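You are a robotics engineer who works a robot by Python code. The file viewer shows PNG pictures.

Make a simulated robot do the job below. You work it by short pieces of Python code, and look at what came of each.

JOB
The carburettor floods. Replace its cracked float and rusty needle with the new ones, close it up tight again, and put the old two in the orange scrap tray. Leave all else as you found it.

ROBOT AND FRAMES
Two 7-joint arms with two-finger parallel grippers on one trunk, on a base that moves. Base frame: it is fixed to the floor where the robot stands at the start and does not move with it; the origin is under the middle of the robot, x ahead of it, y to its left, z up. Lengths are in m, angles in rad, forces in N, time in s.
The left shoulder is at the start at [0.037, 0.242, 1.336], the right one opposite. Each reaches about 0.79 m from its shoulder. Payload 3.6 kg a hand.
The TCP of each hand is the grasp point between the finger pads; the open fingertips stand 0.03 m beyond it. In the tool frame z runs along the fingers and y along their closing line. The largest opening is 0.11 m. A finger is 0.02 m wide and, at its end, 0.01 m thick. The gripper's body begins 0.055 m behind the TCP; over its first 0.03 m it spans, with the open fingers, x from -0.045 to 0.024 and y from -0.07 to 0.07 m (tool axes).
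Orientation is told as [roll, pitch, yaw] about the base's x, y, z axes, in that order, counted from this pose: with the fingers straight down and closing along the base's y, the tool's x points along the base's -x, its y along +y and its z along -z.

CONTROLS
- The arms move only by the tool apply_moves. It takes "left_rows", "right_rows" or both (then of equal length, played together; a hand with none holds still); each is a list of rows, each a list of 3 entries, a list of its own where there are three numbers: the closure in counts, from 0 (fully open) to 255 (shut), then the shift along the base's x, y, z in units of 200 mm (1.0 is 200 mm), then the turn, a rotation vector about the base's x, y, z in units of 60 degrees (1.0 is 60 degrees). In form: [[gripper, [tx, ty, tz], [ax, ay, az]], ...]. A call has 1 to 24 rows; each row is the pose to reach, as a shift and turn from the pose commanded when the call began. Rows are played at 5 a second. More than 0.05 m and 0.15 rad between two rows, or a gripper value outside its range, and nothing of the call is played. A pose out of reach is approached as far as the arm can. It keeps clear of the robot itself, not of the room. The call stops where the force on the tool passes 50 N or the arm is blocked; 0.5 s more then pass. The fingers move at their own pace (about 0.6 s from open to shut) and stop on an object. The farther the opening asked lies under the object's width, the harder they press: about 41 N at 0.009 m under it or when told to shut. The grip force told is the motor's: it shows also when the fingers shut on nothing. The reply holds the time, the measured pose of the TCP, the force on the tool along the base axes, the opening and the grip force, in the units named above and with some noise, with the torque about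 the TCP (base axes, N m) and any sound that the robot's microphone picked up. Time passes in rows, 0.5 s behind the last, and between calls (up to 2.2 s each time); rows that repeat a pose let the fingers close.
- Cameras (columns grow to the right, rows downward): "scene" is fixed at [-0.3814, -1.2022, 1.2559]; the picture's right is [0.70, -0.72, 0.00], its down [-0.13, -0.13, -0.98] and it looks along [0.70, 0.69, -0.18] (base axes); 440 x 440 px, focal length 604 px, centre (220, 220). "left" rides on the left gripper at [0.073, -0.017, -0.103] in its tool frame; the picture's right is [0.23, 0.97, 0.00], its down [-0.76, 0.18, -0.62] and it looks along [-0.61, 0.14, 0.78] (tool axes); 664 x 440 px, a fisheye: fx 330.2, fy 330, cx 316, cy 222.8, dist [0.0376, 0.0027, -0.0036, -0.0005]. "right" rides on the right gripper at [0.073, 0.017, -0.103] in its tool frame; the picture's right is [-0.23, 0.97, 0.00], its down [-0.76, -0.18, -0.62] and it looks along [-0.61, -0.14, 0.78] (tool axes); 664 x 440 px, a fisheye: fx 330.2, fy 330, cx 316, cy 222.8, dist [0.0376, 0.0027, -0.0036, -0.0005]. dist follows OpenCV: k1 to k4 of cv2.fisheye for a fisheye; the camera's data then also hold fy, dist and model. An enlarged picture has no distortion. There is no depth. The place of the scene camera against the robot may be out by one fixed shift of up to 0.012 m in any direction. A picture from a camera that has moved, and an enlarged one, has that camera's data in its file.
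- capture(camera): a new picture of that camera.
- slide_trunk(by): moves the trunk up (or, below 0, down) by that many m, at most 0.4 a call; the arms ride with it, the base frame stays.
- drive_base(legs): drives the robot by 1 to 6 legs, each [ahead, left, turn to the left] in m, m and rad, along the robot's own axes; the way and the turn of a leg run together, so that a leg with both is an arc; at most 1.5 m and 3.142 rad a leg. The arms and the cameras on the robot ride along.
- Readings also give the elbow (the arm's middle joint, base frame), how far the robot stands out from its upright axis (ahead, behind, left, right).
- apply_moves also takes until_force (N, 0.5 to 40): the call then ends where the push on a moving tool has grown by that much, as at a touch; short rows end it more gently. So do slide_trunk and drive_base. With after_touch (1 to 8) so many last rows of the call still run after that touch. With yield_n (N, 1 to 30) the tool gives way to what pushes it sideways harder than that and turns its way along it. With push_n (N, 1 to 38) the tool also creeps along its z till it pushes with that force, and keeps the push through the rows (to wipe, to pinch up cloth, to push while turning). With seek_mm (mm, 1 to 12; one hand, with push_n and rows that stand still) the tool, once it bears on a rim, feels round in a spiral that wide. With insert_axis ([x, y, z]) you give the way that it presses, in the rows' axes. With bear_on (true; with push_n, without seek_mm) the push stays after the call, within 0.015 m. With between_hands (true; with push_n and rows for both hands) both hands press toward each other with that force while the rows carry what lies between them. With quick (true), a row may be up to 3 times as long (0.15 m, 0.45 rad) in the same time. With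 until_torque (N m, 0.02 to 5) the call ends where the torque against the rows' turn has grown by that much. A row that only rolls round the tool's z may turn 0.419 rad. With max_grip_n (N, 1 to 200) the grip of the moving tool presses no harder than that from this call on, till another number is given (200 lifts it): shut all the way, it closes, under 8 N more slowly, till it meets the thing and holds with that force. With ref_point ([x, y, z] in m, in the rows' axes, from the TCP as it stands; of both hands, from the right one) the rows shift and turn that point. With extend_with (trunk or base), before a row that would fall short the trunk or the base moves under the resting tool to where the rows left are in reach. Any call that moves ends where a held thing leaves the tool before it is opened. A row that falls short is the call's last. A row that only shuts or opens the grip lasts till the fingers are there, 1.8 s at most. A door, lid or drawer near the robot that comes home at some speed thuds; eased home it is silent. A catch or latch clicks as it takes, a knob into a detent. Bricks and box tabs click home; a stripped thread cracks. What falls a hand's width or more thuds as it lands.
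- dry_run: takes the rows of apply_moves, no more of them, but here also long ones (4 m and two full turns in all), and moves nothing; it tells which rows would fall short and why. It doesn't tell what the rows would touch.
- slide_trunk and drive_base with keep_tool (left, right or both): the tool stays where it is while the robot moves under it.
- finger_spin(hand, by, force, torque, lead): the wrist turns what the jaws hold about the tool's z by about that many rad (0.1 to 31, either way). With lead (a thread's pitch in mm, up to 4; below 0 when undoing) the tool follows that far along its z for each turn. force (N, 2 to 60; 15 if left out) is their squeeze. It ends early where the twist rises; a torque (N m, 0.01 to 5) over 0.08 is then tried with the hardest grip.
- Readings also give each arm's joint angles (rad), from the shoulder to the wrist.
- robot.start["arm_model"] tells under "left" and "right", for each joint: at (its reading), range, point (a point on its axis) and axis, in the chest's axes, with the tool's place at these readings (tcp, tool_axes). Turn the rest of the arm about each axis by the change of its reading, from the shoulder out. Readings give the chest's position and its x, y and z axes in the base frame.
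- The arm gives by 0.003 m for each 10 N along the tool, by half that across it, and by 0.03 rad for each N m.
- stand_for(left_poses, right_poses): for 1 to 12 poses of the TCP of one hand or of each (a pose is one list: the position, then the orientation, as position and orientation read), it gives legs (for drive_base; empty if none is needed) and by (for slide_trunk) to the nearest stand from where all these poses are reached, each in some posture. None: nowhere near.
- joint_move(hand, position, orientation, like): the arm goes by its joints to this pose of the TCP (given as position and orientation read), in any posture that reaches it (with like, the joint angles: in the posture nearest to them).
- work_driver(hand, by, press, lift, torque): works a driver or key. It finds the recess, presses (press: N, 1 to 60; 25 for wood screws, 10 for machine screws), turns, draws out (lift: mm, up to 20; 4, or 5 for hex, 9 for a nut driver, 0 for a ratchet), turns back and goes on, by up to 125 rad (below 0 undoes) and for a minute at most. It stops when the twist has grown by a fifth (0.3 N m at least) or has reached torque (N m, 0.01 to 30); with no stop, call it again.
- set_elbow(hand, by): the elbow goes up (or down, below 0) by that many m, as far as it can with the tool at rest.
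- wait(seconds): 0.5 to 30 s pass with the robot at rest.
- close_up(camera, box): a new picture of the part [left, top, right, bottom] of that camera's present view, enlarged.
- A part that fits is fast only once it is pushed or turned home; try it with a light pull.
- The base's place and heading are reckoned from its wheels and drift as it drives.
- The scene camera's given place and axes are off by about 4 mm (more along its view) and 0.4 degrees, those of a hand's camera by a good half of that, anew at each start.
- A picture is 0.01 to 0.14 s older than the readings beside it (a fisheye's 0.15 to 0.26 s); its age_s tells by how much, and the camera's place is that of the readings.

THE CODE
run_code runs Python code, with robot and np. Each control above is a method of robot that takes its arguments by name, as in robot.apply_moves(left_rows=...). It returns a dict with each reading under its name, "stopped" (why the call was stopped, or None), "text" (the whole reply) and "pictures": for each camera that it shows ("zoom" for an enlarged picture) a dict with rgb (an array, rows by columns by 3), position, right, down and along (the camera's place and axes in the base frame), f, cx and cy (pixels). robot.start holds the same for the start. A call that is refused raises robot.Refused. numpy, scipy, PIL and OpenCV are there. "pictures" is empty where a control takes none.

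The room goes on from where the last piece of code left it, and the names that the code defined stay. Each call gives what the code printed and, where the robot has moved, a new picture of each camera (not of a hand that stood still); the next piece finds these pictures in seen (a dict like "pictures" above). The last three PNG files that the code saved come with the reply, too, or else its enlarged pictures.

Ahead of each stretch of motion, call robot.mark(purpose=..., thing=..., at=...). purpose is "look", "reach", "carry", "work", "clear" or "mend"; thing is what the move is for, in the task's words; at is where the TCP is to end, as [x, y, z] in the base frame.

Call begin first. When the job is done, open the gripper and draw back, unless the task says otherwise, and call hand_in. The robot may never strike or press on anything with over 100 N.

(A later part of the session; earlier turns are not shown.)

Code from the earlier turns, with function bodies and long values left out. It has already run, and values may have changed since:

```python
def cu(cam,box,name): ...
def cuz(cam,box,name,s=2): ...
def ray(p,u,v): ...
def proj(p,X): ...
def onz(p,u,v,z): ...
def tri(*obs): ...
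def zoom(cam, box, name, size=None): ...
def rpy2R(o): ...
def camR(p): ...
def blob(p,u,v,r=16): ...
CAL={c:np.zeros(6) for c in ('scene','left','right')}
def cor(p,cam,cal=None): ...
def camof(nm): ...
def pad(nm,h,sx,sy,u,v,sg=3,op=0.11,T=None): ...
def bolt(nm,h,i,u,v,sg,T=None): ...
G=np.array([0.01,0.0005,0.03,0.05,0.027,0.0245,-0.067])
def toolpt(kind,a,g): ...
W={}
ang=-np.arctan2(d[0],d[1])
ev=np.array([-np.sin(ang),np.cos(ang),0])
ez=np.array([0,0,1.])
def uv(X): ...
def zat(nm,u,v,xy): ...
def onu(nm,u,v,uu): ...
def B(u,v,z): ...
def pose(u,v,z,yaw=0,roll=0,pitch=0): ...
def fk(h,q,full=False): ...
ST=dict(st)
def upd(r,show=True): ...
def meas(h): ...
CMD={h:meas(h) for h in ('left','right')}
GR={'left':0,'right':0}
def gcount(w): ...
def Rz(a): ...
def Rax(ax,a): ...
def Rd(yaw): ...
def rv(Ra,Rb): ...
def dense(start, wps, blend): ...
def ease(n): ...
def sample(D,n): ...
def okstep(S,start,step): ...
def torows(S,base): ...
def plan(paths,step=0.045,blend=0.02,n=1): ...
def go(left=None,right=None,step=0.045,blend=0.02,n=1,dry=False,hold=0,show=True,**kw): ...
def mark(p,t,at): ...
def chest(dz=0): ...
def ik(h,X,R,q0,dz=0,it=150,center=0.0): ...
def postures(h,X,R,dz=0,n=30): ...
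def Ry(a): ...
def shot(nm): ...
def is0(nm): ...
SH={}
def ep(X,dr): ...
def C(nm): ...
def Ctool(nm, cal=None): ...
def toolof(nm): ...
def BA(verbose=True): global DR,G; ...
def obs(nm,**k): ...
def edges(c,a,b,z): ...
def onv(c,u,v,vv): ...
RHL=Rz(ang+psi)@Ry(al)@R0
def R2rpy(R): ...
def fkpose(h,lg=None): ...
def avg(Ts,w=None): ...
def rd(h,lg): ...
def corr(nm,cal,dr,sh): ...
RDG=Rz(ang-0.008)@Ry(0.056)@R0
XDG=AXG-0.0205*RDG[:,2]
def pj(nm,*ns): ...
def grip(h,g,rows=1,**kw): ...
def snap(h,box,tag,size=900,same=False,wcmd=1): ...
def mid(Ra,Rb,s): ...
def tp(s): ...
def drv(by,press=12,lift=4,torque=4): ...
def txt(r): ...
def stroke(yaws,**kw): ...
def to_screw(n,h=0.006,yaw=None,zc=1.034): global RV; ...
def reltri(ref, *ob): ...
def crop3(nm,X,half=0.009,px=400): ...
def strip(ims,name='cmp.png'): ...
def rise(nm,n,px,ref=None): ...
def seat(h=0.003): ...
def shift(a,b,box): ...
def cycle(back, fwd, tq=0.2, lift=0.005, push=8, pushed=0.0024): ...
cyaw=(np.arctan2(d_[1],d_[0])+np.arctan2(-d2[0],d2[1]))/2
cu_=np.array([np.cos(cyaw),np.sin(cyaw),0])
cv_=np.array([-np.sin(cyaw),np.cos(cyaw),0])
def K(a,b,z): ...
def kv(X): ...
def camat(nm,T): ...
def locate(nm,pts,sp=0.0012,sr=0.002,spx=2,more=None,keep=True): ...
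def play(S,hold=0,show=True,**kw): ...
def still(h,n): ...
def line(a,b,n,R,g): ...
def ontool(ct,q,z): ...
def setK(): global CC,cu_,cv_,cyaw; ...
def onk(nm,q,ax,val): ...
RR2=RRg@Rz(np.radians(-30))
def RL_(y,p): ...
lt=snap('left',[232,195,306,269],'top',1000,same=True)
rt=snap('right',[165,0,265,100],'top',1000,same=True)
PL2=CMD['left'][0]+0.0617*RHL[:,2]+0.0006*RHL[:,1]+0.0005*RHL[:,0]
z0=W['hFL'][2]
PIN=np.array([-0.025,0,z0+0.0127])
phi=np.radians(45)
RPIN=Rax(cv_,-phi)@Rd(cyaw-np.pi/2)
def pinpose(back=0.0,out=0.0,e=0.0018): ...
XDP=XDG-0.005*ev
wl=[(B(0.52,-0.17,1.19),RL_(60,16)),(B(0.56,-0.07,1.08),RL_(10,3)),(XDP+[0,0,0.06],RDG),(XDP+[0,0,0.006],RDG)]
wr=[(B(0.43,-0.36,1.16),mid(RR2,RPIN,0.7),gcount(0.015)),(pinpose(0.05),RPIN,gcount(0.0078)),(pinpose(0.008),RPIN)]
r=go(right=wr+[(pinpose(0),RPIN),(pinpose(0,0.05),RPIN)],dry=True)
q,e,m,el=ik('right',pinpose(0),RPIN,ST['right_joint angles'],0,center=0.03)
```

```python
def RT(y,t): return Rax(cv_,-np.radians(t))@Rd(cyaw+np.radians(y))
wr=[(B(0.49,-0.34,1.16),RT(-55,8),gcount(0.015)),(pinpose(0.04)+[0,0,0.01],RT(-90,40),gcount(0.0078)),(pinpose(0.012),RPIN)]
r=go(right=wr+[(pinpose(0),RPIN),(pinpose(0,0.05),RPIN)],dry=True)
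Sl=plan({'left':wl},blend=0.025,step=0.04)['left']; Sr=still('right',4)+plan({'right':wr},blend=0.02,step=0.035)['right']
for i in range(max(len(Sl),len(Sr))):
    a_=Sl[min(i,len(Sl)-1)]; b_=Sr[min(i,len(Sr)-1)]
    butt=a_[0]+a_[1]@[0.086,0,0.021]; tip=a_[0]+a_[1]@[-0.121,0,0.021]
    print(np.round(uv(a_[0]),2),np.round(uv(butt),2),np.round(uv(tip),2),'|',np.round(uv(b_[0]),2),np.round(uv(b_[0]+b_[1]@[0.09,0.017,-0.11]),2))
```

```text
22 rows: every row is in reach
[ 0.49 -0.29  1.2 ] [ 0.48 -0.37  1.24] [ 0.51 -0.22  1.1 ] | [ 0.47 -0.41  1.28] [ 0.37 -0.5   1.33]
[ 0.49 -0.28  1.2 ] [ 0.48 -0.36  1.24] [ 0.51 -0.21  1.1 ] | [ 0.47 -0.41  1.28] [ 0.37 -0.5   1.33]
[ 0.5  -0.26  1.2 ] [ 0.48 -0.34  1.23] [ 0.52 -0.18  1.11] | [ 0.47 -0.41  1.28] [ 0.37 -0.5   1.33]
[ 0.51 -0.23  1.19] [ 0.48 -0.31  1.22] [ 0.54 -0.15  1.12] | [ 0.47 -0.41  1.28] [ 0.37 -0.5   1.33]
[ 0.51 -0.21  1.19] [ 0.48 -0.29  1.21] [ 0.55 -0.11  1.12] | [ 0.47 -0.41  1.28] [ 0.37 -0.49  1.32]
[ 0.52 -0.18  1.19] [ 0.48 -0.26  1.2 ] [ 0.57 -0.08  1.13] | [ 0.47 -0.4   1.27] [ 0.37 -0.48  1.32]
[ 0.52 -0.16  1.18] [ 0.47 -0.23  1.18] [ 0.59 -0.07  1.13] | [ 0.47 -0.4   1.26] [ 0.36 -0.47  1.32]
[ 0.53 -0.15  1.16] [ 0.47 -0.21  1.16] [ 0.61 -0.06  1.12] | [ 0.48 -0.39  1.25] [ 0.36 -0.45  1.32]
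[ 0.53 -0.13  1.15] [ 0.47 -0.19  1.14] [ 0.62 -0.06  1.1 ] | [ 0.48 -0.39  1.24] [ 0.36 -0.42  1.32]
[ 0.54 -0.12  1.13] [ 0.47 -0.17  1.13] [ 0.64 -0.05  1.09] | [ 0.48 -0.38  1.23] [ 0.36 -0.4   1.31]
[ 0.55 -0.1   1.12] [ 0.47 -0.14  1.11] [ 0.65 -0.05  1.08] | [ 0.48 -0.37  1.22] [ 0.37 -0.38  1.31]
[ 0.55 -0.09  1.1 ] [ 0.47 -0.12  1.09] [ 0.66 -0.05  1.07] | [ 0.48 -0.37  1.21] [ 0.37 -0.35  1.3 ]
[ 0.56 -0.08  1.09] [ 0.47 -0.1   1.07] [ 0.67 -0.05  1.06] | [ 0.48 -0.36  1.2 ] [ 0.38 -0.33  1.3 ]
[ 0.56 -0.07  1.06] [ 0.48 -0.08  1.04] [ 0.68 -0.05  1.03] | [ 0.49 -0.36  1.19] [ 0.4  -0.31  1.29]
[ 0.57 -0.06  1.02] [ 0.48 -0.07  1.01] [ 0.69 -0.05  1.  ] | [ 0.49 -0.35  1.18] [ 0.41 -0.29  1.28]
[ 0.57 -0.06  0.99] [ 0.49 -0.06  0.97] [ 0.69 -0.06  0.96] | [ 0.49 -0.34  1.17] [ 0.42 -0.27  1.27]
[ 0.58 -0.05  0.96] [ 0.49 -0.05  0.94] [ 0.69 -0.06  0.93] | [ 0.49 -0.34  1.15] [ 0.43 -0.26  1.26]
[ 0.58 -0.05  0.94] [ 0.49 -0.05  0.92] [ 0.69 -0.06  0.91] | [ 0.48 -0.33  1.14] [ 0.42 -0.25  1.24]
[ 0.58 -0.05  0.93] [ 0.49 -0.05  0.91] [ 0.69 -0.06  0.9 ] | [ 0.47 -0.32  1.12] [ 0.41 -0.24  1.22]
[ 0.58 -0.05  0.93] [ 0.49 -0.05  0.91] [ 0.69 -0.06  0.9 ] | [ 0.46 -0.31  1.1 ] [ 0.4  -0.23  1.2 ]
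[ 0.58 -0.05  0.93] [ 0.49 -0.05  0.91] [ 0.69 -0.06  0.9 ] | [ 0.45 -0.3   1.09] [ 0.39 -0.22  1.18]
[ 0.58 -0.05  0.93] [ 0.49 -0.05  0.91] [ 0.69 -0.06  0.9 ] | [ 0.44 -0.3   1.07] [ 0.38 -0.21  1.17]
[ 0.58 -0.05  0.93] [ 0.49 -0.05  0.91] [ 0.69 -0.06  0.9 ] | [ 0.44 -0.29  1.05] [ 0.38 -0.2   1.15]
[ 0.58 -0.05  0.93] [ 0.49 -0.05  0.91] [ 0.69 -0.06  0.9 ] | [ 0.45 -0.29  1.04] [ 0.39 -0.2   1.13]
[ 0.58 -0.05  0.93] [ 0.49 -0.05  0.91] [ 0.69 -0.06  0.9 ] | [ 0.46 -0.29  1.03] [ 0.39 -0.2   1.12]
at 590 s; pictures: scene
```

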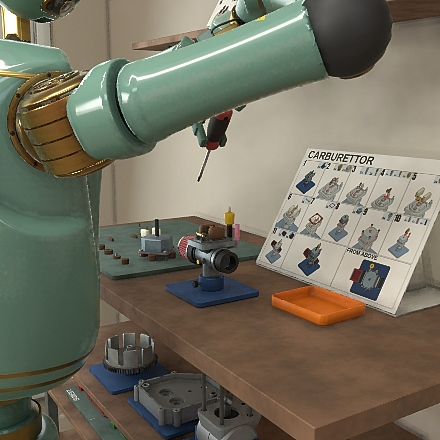

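```python
mark('carry','screwdriver',XDP)
r=play({'left':Sl[:20],'right':Sr[:20]})
r=go(left=[(XDP+[0,0,-0.003],RDG)],step=0.002,until_force=2.5)
b=snap('left',[215,0,475,290],'drv')
```

```text
rows 20 t 594.6 stopped None []
  left [0.5391, -0.2049, 0.929] [-0.001, 0.054, -0.279] F [-0.1, 0.5, -0.4] T [0.02, 0.03, -0.01] op 0.0264 g 31.9 err mm [-0.9  0.5 -0.2]
  right [0.3627, -0.4244, 1.1022] [0.444, -0.081, -1.539] F [-0.5, -0.6, 0.3] T [-0.01, 0.0, -0.01] op 0.0117 g 0.1 err mm [ 0.5 -0.6 -1.6]
rows 8 t 596.3 stopped stopped in row 6 (left hand): the force on the tool changed by as much as was asked; the commanded pose now lies on the row's line, as far along as the tool got
["left joints allow a turn about the tool's z of: [4.712, -1.745]", "stopped in row 6 (left hand): the force on the tool changed by as much as was asked; the commanded pose now lies on the row's line, as far along as the tool got"]
  left [0.5402, -0.2055, 0.9247] [-0.001, 0.054, -0.279] F [0.4, -0.3, 1.0] T [-0.01, 0.0, -0.01] op 0.0264 g 31.5 err mm [0. 0. 0.]
l53_drv est-cmd [-0.6  0.4 -0.6  0.3  0.6 -0.1]
at 596 s; pictures: scene, right, left, l53_drv.png
```

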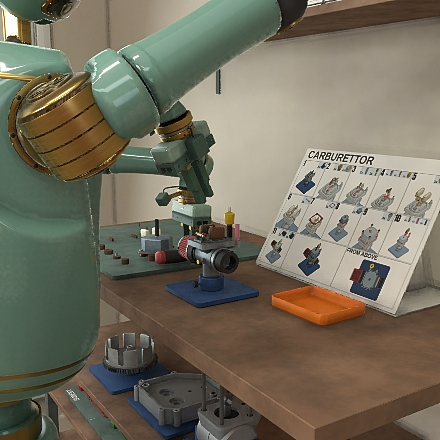

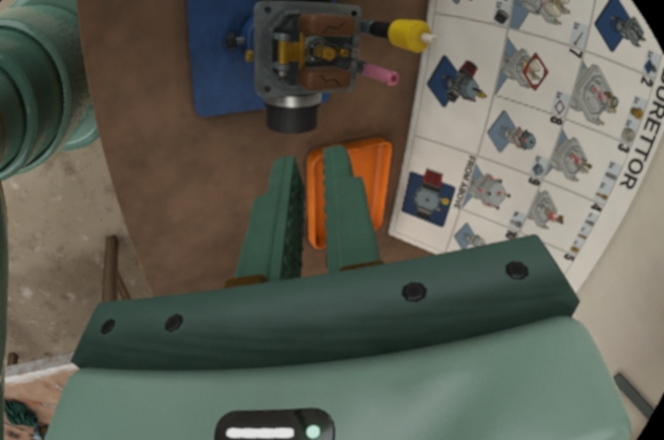

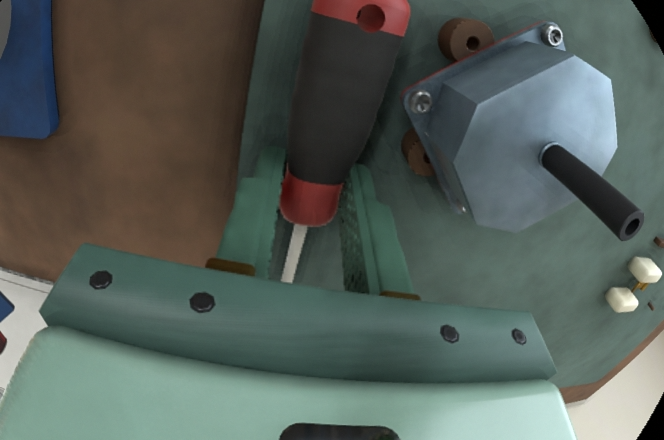

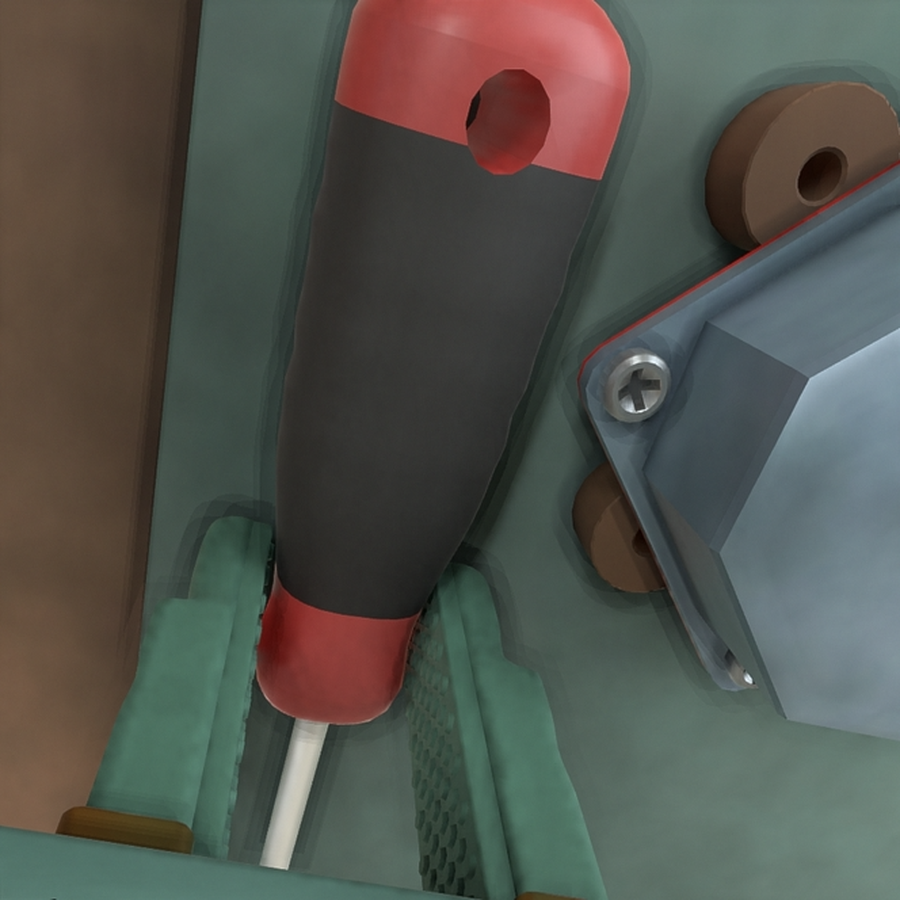

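```python
CMDDP=CMD['left']
XLw=B(0.565,-0.09,1.07); RLw=Rd(ang)
mark('clear','screwdriver',XLw)
r=grip('left',gcount(0.04),rows=2)
bD=snap('left',[215,0,475,290],'drv')
Sl=plan({'left':[(CMD['left'][0]+[0,0,0.06],RDG),(XLw,RLw,gcount(0.06))]},step=0.035)['left']
mark('reach','hinge pin',pinpose(0))
Sr=plan({'right':[(pinpose(0.04)+[0,0,0.008],RT(-90,42),gcount(0.0078)),(pinpose(0.010),RPIN)]},step=0.02)['right']
r=play({'left':Sl,'right':Sr},hold=3)
b=snap('right',[235,50,395,210],'pin',1000)
a=snap('scene',[176,205,236,265],'pin',1000,same=True)
c_=snap('left',[0,0,130,130],'pin',1000,same=True)
```

```text
t 597.1 stopped None
  left [0.5401, -0.2045, 0.925] [-0.001, 0.054, -0.279] F [0.6, 0.0, -0.1] T [0.0, 0.03, -0.01] op 0.0401 g 0.0
l54_drv est-cmd [-0.6  1.4  0.   0.5  0.4  0.3]
rows 11 t 600.0 stopped None []
  left [0.5212, -0.237, 1.0711] [-0.003, -0.001, -0.265] F [-0.1, 0.5, -0.4] T [0.02, -0.02, -0.01] op 0.0594 g 0.1 err mm [ 0.4 -0.2  1.1]
  right [0.3668, -0.4015, 1.0284] [0.785, -0.006, -1.805] F [-0.5, -0.5, 1.1] T [-0.01, -0.03, 0.0] op 0.0092 g 0.2 err mm [-0.1 -0.1  0.7]
r55_pin est-cmd [-0.6 -0.   0.2 -5.4  1.5  1.7]
s55_pin
l55_pin est-cmd [-0.  -0.2  1.  -2.6 -0.7  3. ]
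at 600 s; pictures: scene, right, left, r55_pin.png, s55_pin.png, l55_pin.png
```

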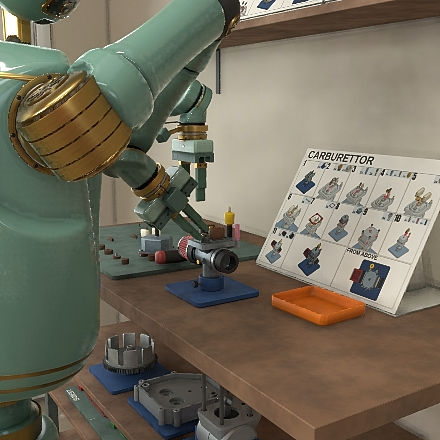

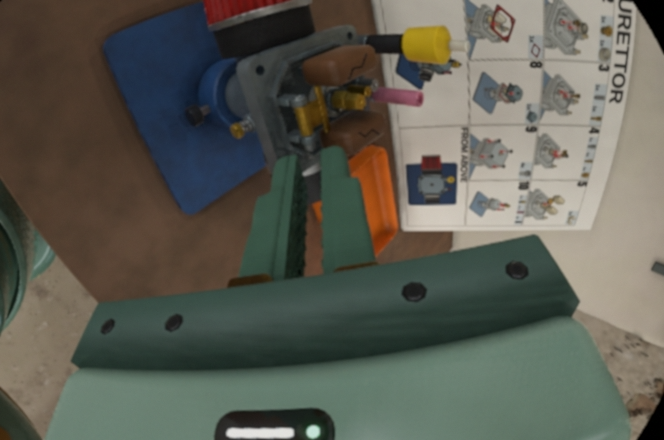

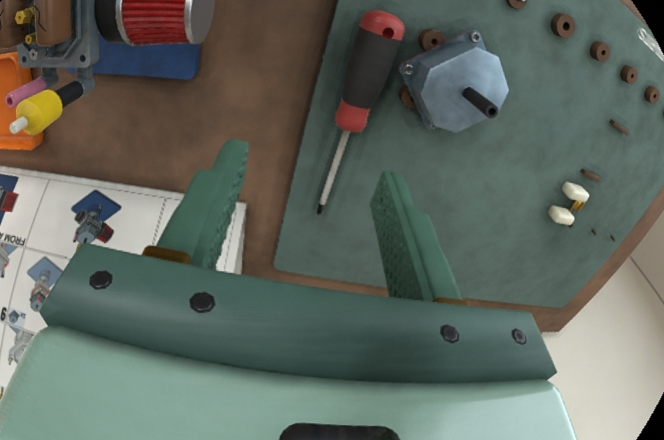

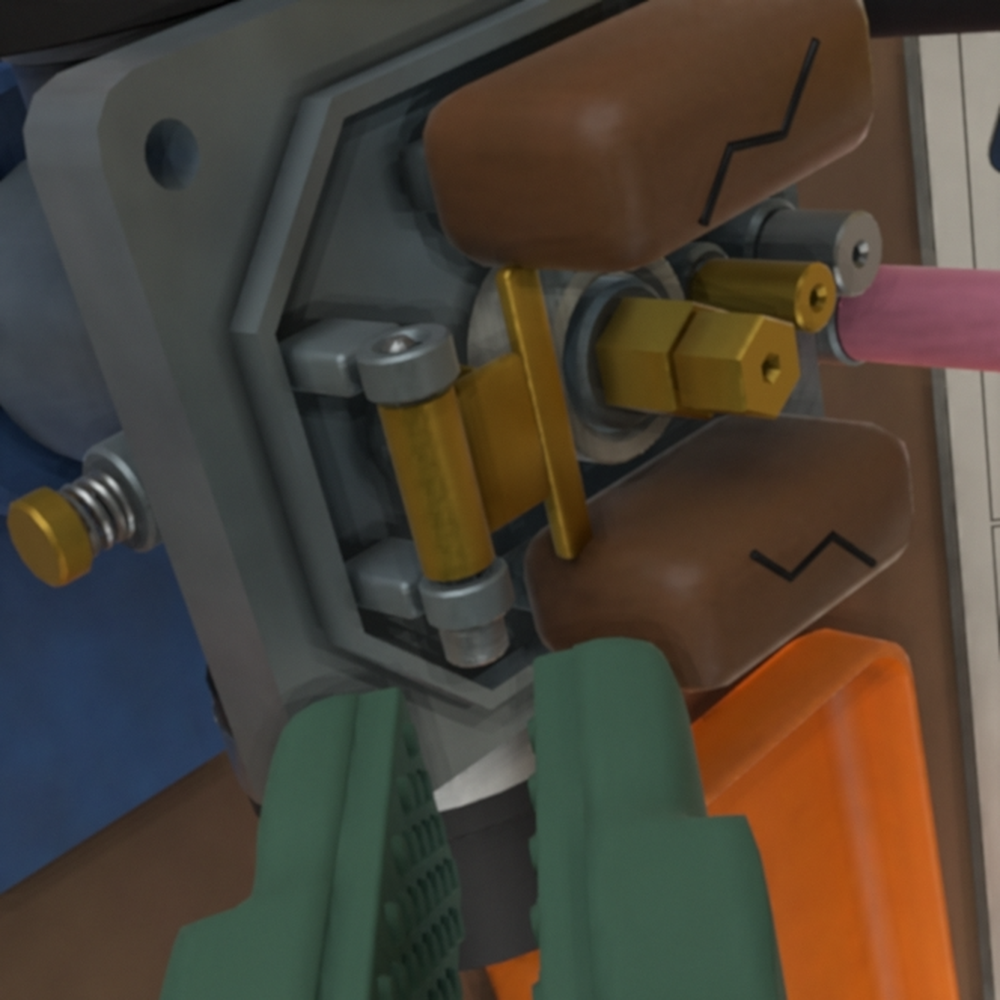

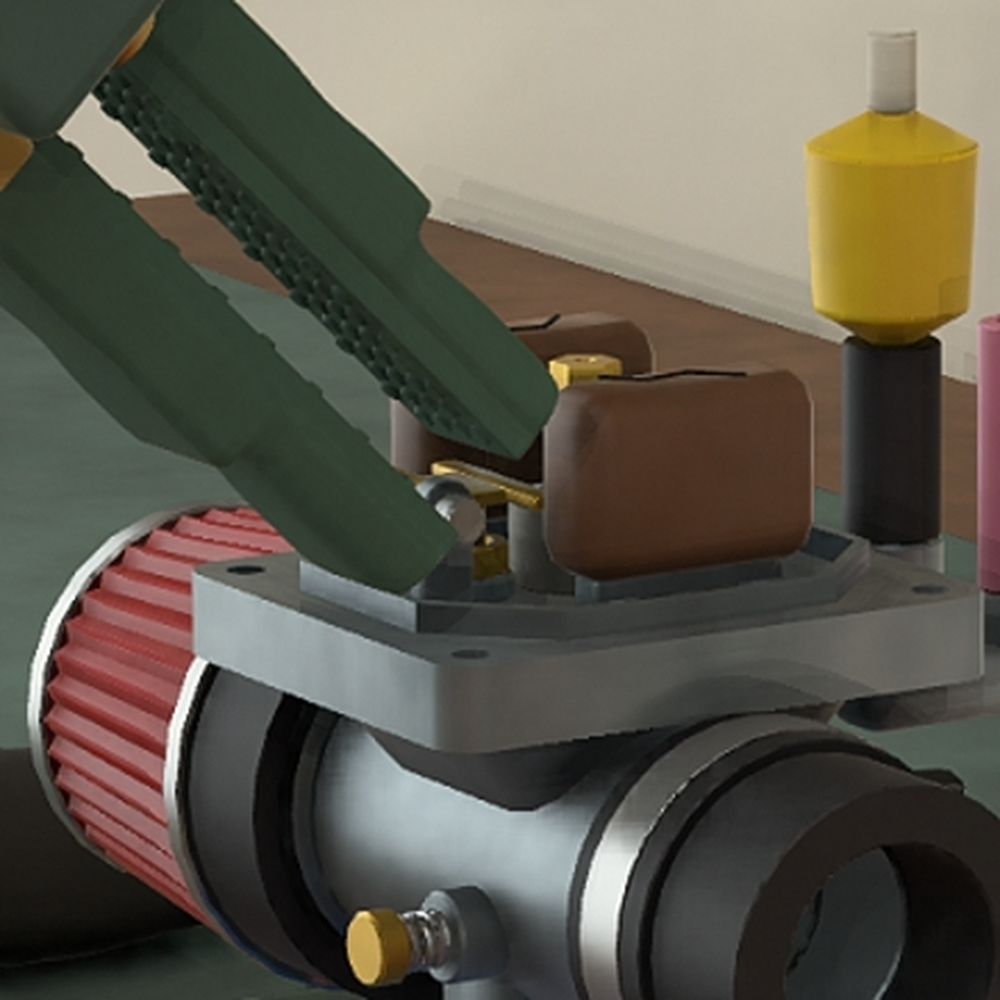

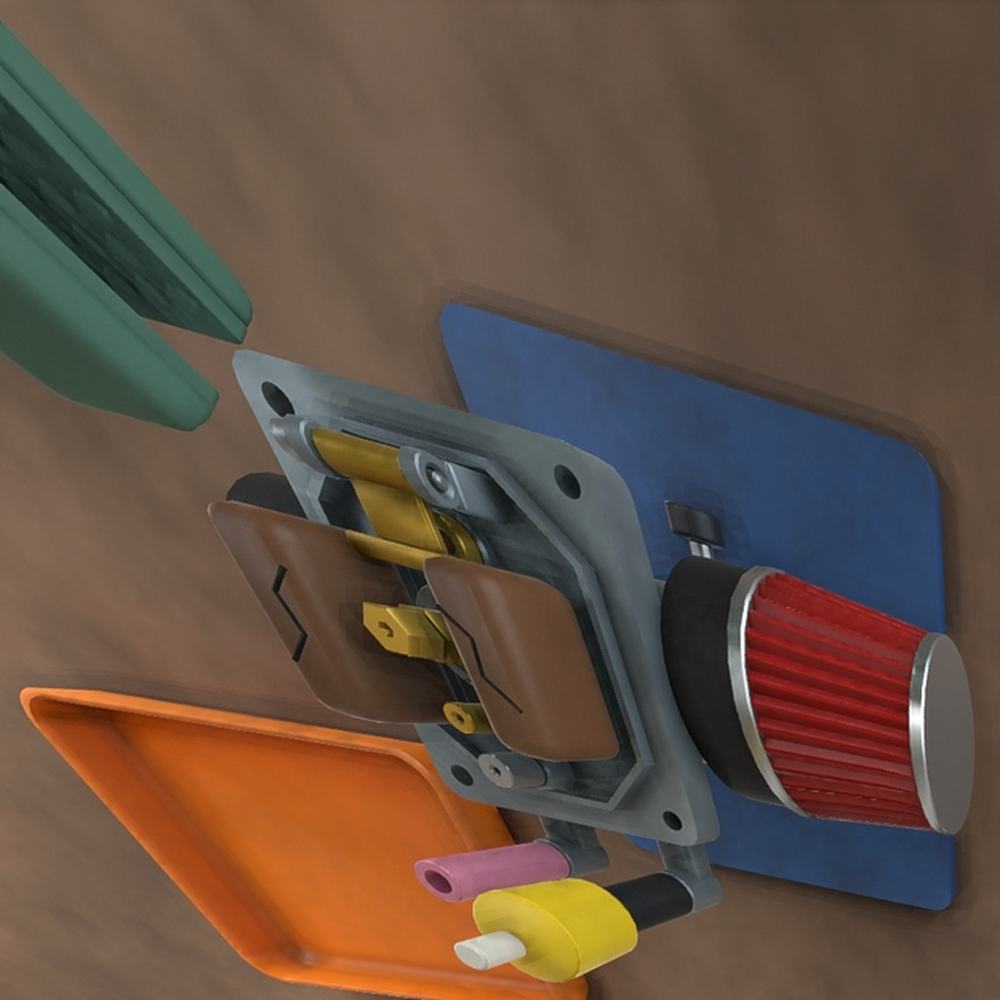

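```python
obs(b,hFL=(172,154),jet=(771,369),j2=(819,297),j3=(861,252),farhole=(397,345))
obs(c_,hFR=(277,399),hFL=(567,481),hBL=(672,821),hBR=(462,774),jet=(386,629),j2=(459,715),j3=(496,768),farhole=(436,478),pink=(437,878))
obs(a,hFL=(247,570),hFR=(469,654),hBR=(929,590),jet=(586,360))
pad(b,'right',1,-1,398,689,2,0.0092); pad(b,'right',1,1,533,659,2,0.0092)
s=BA(False); setK(); z0=W['hFL'][2]
print([round(float(x),1) for x in np.sort(np.abs(s.fun))[-6:]],SH[shot(b)]*1000,G,CAL['right'])
for n in ('hFL','jet','farhole'): print(n,kv(W[n]))
T=tp(shot(b))
for nm,sx,sy,q in ((a,-1,1,(513,459)),(a,-1,-1,(459,537)),(c_,1,-1,(242,343)),(c_,1,1,(218,393))):
    print(nm,np.round(proj(C(nm),T[0]+T[1]@toolpt('pad',(sx,sy,0.0092),G)),1),q)
for v_ in (-0.0143,-0.0115,-0.0105,-0.0075,0,0.0075,0.0105): print(v_,np.round(proj(C(b),K(-0.025,v_,z0+0.0127)),0),np.round(proj(C(c_),K(-0.025,v_,z0+0.0127)),0),np.round(proj(C(a),K(-0.025,v_,z0+0.0127)),0))
print('head in tool',T[1].T@(K(-0.025,-0.0143,z0+0.0127)-T[0]),T[1].T@cv_)
```

```text
[ 0.5116 -0.2665  0.9969] 1.805268045011798
[1.7, 1.8, 2.2, 2.3, 2.4, 2.8] [ 0.0018 -0.1231  0.0281 -0.0486  0.0699 -0.1028] [ 0.0098  0.0008  0.0297  0.0459  0.0252  0.0233 -0.0642] [ 0.0015 -0.0011  0.0001 -0.0018 -0.002   0.0004]
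hFL [-0.031  0.026  0.988]
jet [ 0.0001 -0.      1.0141]
farhole [-0.0253  0.0108  1.0007]
s55_pin [520.3 463.4] (513, 459)
s55_pin [462.9 537.2] (459, 537)
l55_pin [243.1 345.3] (242, 343)
l55_pin [222.2 394.4] (218, 393)
-0.0143 [479. 647.] [290. 439.] [463. 520.]
-0.0115 [471. 617.] [307. 443.] [450. 515.]
-0.0105 [468. 605.] [313. 445.] [446. 514.]
-0.0075 [459. 571.] [331. 450.] [433. 509.]
0 [436. 482.] [376. 462.] [400. 497.]
0.0075 [411. 387.] [420. 474.] [367. 486.]
0.0105 [401. 347.] [438. 479.] [354. 481.]
head in tool [0.0075 0.0003 0.0386] [ 1.      0.0056 -0.0024]
at 600 s; pictures: none, as the robot has not moved
```

```python
r=grip('right',238,rows=1)
RT_=T[1]
X=CMD['right'][0]+RT_@[0.0,0.0002,0.0106]
r=go(right=[(X,RPIN)],step=0.002,until_force=3,hold=2)
b=snap('right',[235,50,395,210],'pin',1000)
a=snap('scene',[176,205,236,265],'pin',1000,same=True)
c_=snap('left',[0,0,130,130],'pin',1000,same=True)
```

```text
t 600.4 stopped None
  right [0.3668, -0.4015, 1.0284] [0.785, -0.006, -1.805] F [0.3, 0.1, 1.4] T [0.01, -0.03, -0.01] op 0.0092 g 0.0
rows 11 t 602.9 stopped None
["right joints allow a turn about the tool's z of: [2.967, -3.665]"]
  right [0.3746, -0.4036, 1.02] [0.785, -0.006, -1.805] F [0.2, -0.9, 0.2] T [0.02, 0.0, -0.02] op 0.0092 g 0.2 err mm [ 0.3 -0.3 -0.3]
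r56_pin est-cmd [-0.4 -0.  -0.8 -4.8  2.1  1.7]
s56_pin
l56_pin est-cmd [-0.1 -0.1  1.  -2.1 -0.5  2.3]
at 603 s; pictures: scene, right, r56_pin.png, s56_pin.png, l56_pin.png
```

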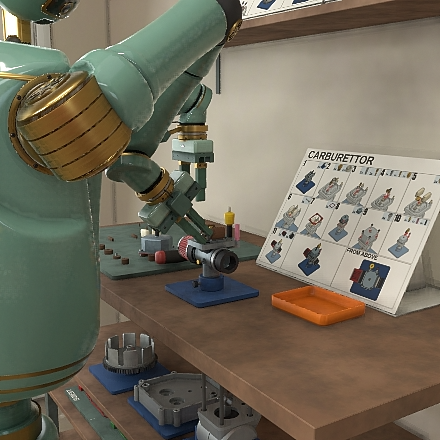

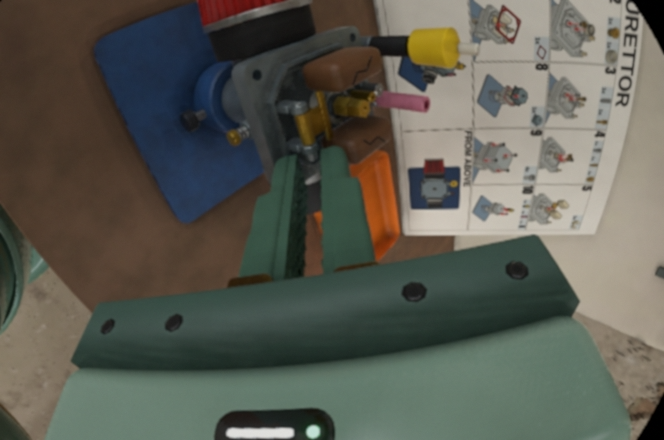

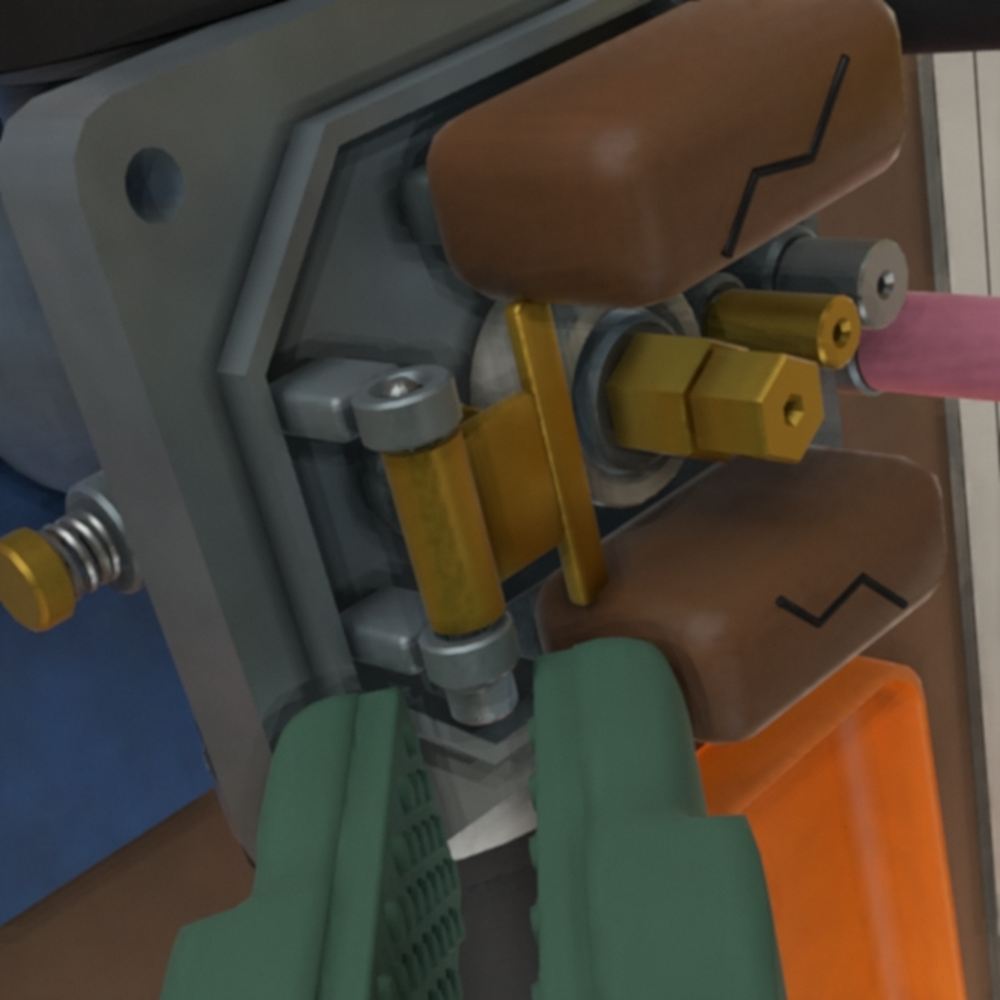

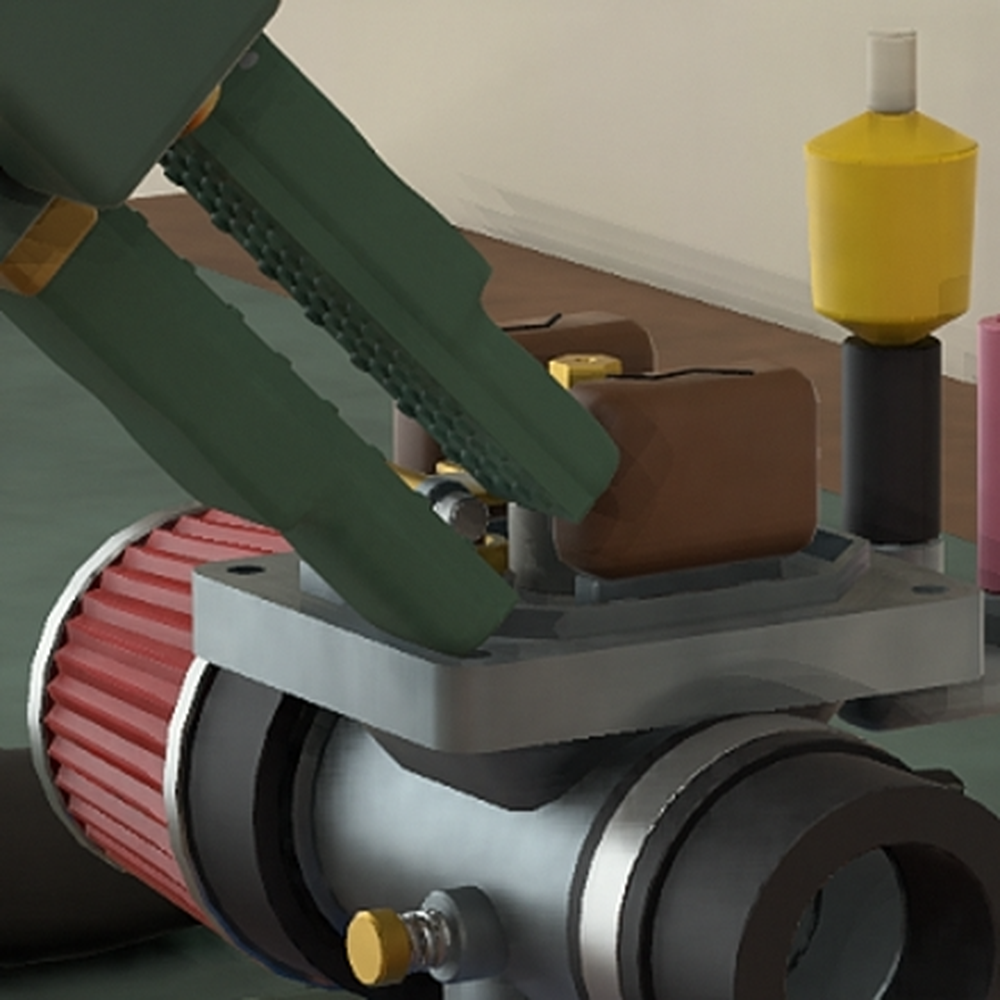

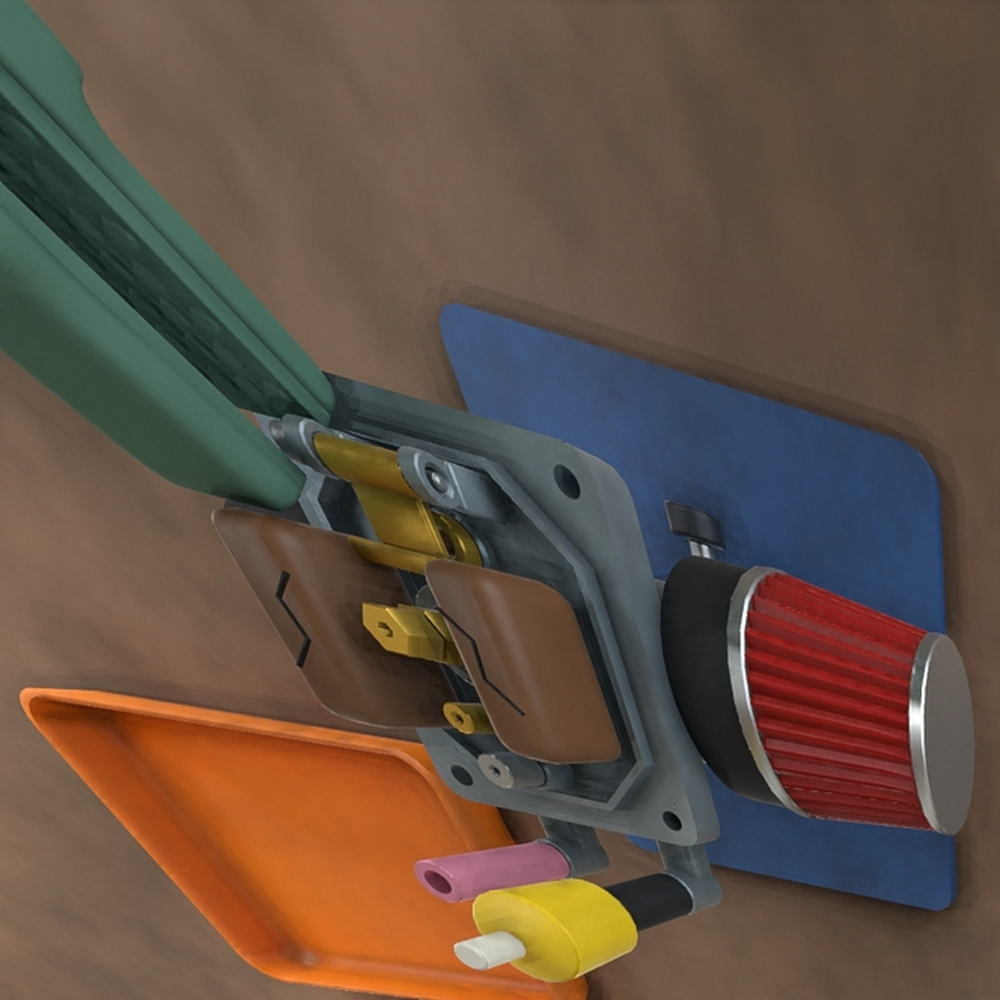

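```python
T=locate(b,[(W['hFL'],(154,185)),(W['jet'],(794,410)),(W['j2'],(842,331)),(W['j3'],(886,285)),(W['farhole'],(399,388))],spx=1.2)
PINA=lambda v: K(-0.0252,v,z0+0.0127)
print('head in tool',T[1].T@(PINA(-0.0143)-T[0]),T[1].T@cv_)
for nm,sx,sy,q in ((a,-1,1,(581,523)),(a,-1,-1,(517,602)),(c_,1,-1,(331,420)),(c_,1,1,(306,478))):
    print(nm,np.round(proj(C(nm),T[0]+T[1]@toolpt('pad',(sx,sy,0.0092),G)),1),q)
```

```text
locate d [-0.6 -0.3  0.1 -0.1 -0.7  0.4] res [ 1.3 -0.1  0.9 -0.3 -0.   1.2  0.  -1.3 -2.2  0.5]
head in tool [0.0078 0.0007 0.0277] [ 1.      0.0056 -0.0017]
s56_pin [576.7 525.9] (581, 523)
s56_pin [519.7 599.5] (517, 602)
l56_pin [330.2 433. ] (331, 420)
l56_pin [312.6 478.1] (306, 478)
at 603 s; pictures: none, as the robot has not moved
```

```python
X=CMD['right'][0]+T[1]@[0.0,0.0005,0.0]
rows=torows([(X,RPIN,255)]*5,CMD['right'])
r=robot.apply_moves(right_rows=rows,max_grip_n=18); upd(r,'right'); CMD['right']=(X,RPIN); GR['right']=255
print(txt(r))
bP0=snap('right',[235,50,395,210],'pin',1000)
aP0=snap('scene',[176,205,236,265],'pin',1000,same=True)
cP0=snap('left',[0,0,130,130],'pin',1000,same=True)
CMDP0=CMD['right']
```

```text
t 604.2 stopped None
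  right [0.3749, -0.4036, 1.0198] [0.784, -0.006, -1.807] F [0.5, -0.1, 1.2] T [-0.01, -0.01, -0.04] op 0.0046 g 18.3
["right joints allow a turn about the tool's z of: [2.967, -3.665]"]
r57_pin est-cmd [ 0.1 -0.5 -1.  -5.4  2.5 -0.4]
s57_pin
l57_pin est-cmd [-0.2 -0.2  1.  -2.1 -0.5  2.3]
at 604 s; pictures: scene, right, r57_pin.png, s57_pin.png, l57_pin.png
```

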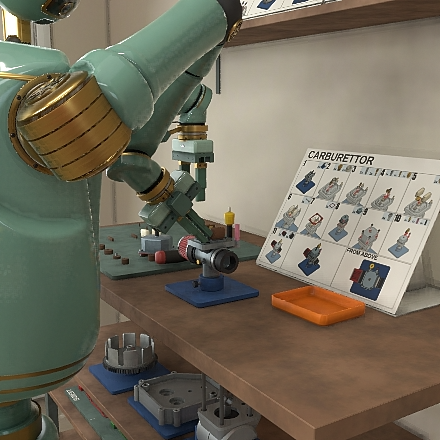

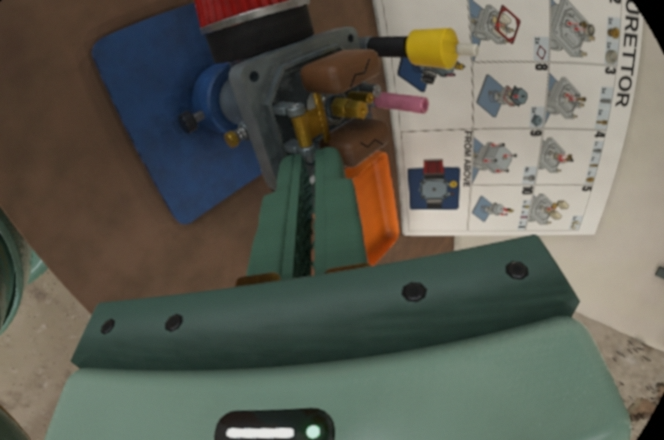

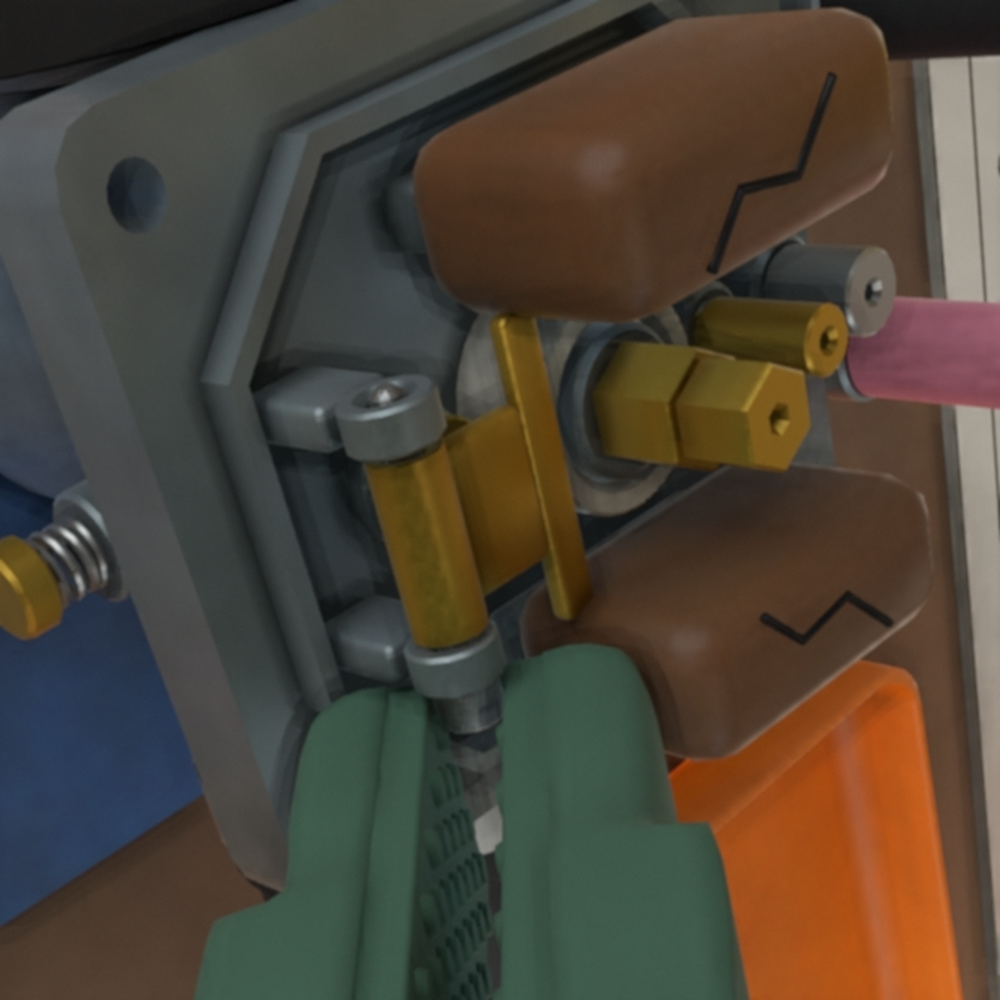

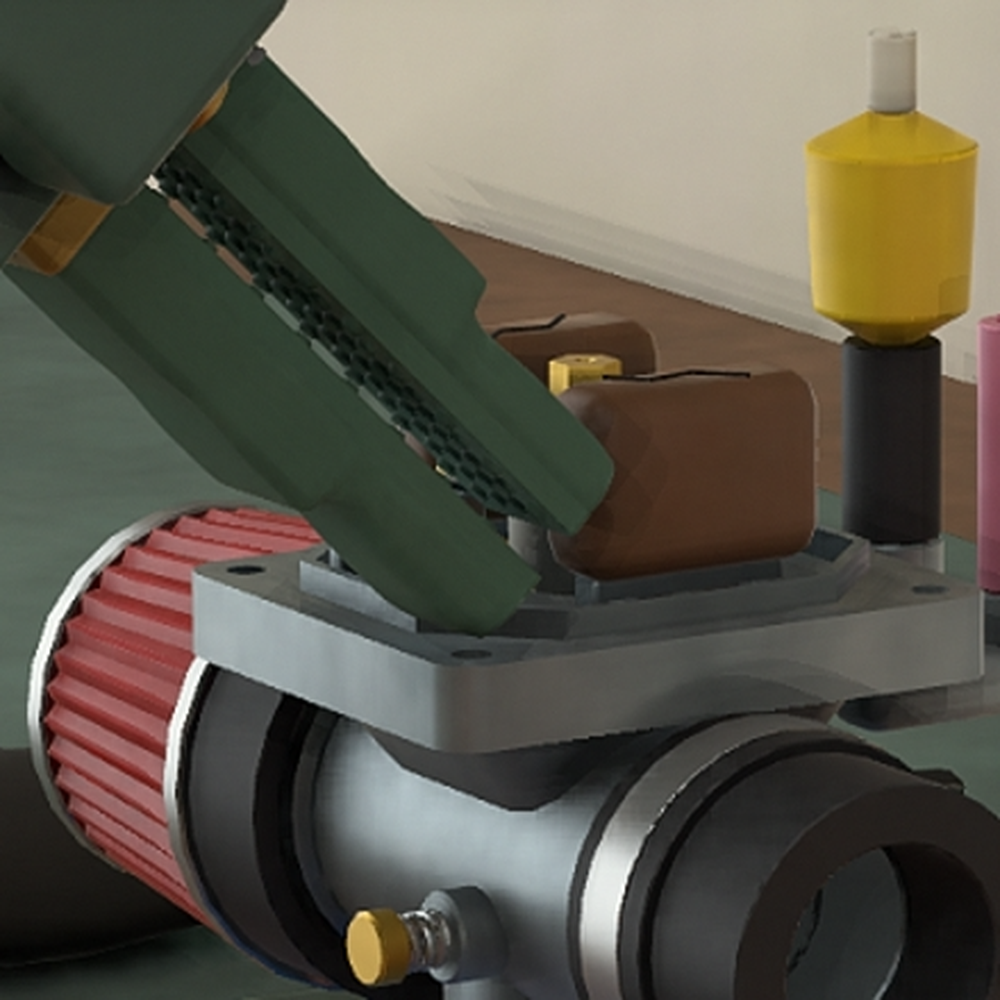

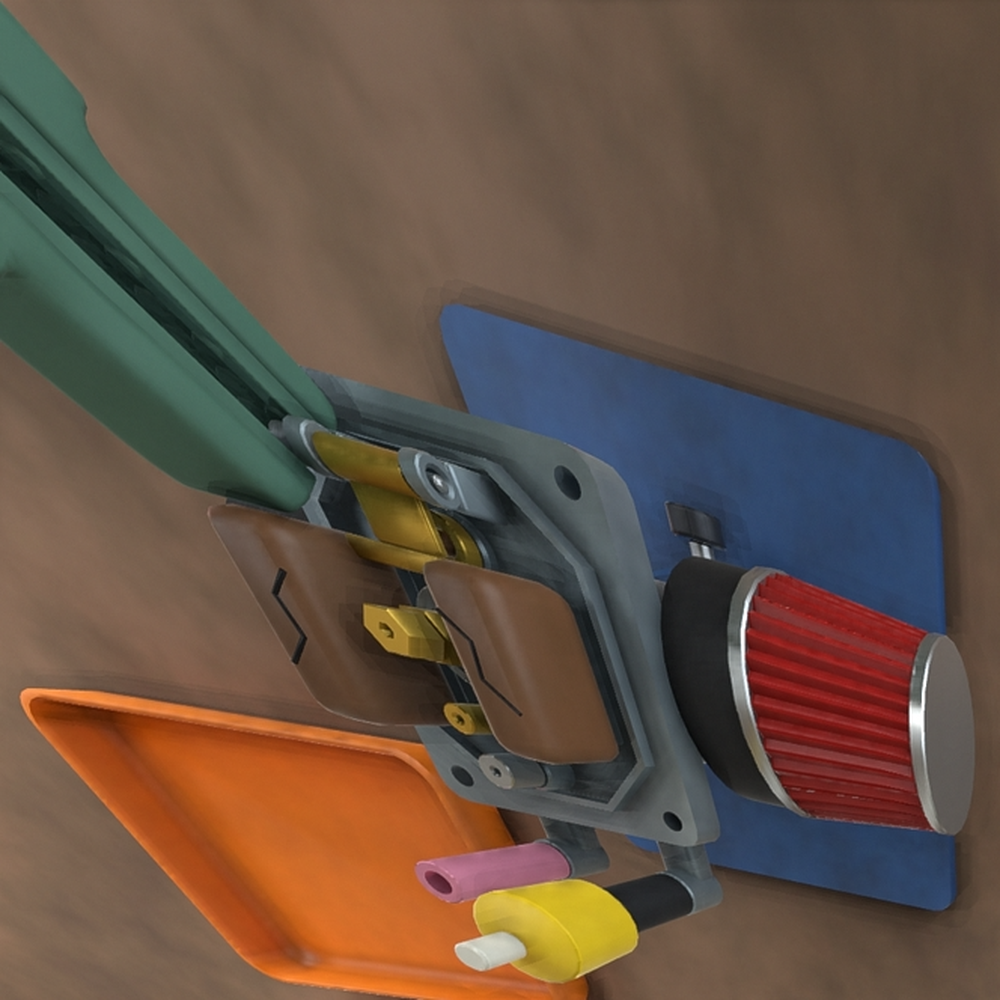

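```python
TP0=locate(bP0,[(W['hFL'],(136,195)),(W['jet'],(780,419)),(W['j2'],(829,339)),(W['j3'],(874,291)),(W['farhole'],(383,398))],spx=1.2)
print('head in tool',TP0[1].T@(PINA(-0.0143)-TP0[0]),TP0[1].T@cv_)
X=CMDP0[0]-0.012*cv_
mark('work','hinge pin',CMDP0[0]-0.03*cv_)
r=go(right=[(X,RPIN)],step=0.002,until_force=12,hold=1)
bP1=snap('right',[235,50,395,210],'pin',1000)
```

```text
locate d [ 0.   0.1  0.2 -0.2 -0.7  0.2] res [ 1.5 -0.1  1.  -0.5  0.2  0.6 -0.2 -0.6 -2.4  0.6]
head in tool [ 0.0077 -0.0004  0.0269] [ 1.      0.0045 -0.0039]
rows 11 t 606.6 stopped None
["right joints allow a turn about the tool's z of: [2.793, -3.665]"]
  right [0.3717, -0.4156, 1.0204] [0.784, -0.006, -1.807] F [-0.5, -1.3, 0.1] T [0.01, -0.02, -0.04] op 0.0046 g 17.2 err mm [-0.1 -0.6 -0.2]
r58_pin est-cmd [-0.2 -0.2 -0.8 -4.6  1.7  1. ]
at 607 s; pictures: scene, right, r58_pin.png
```

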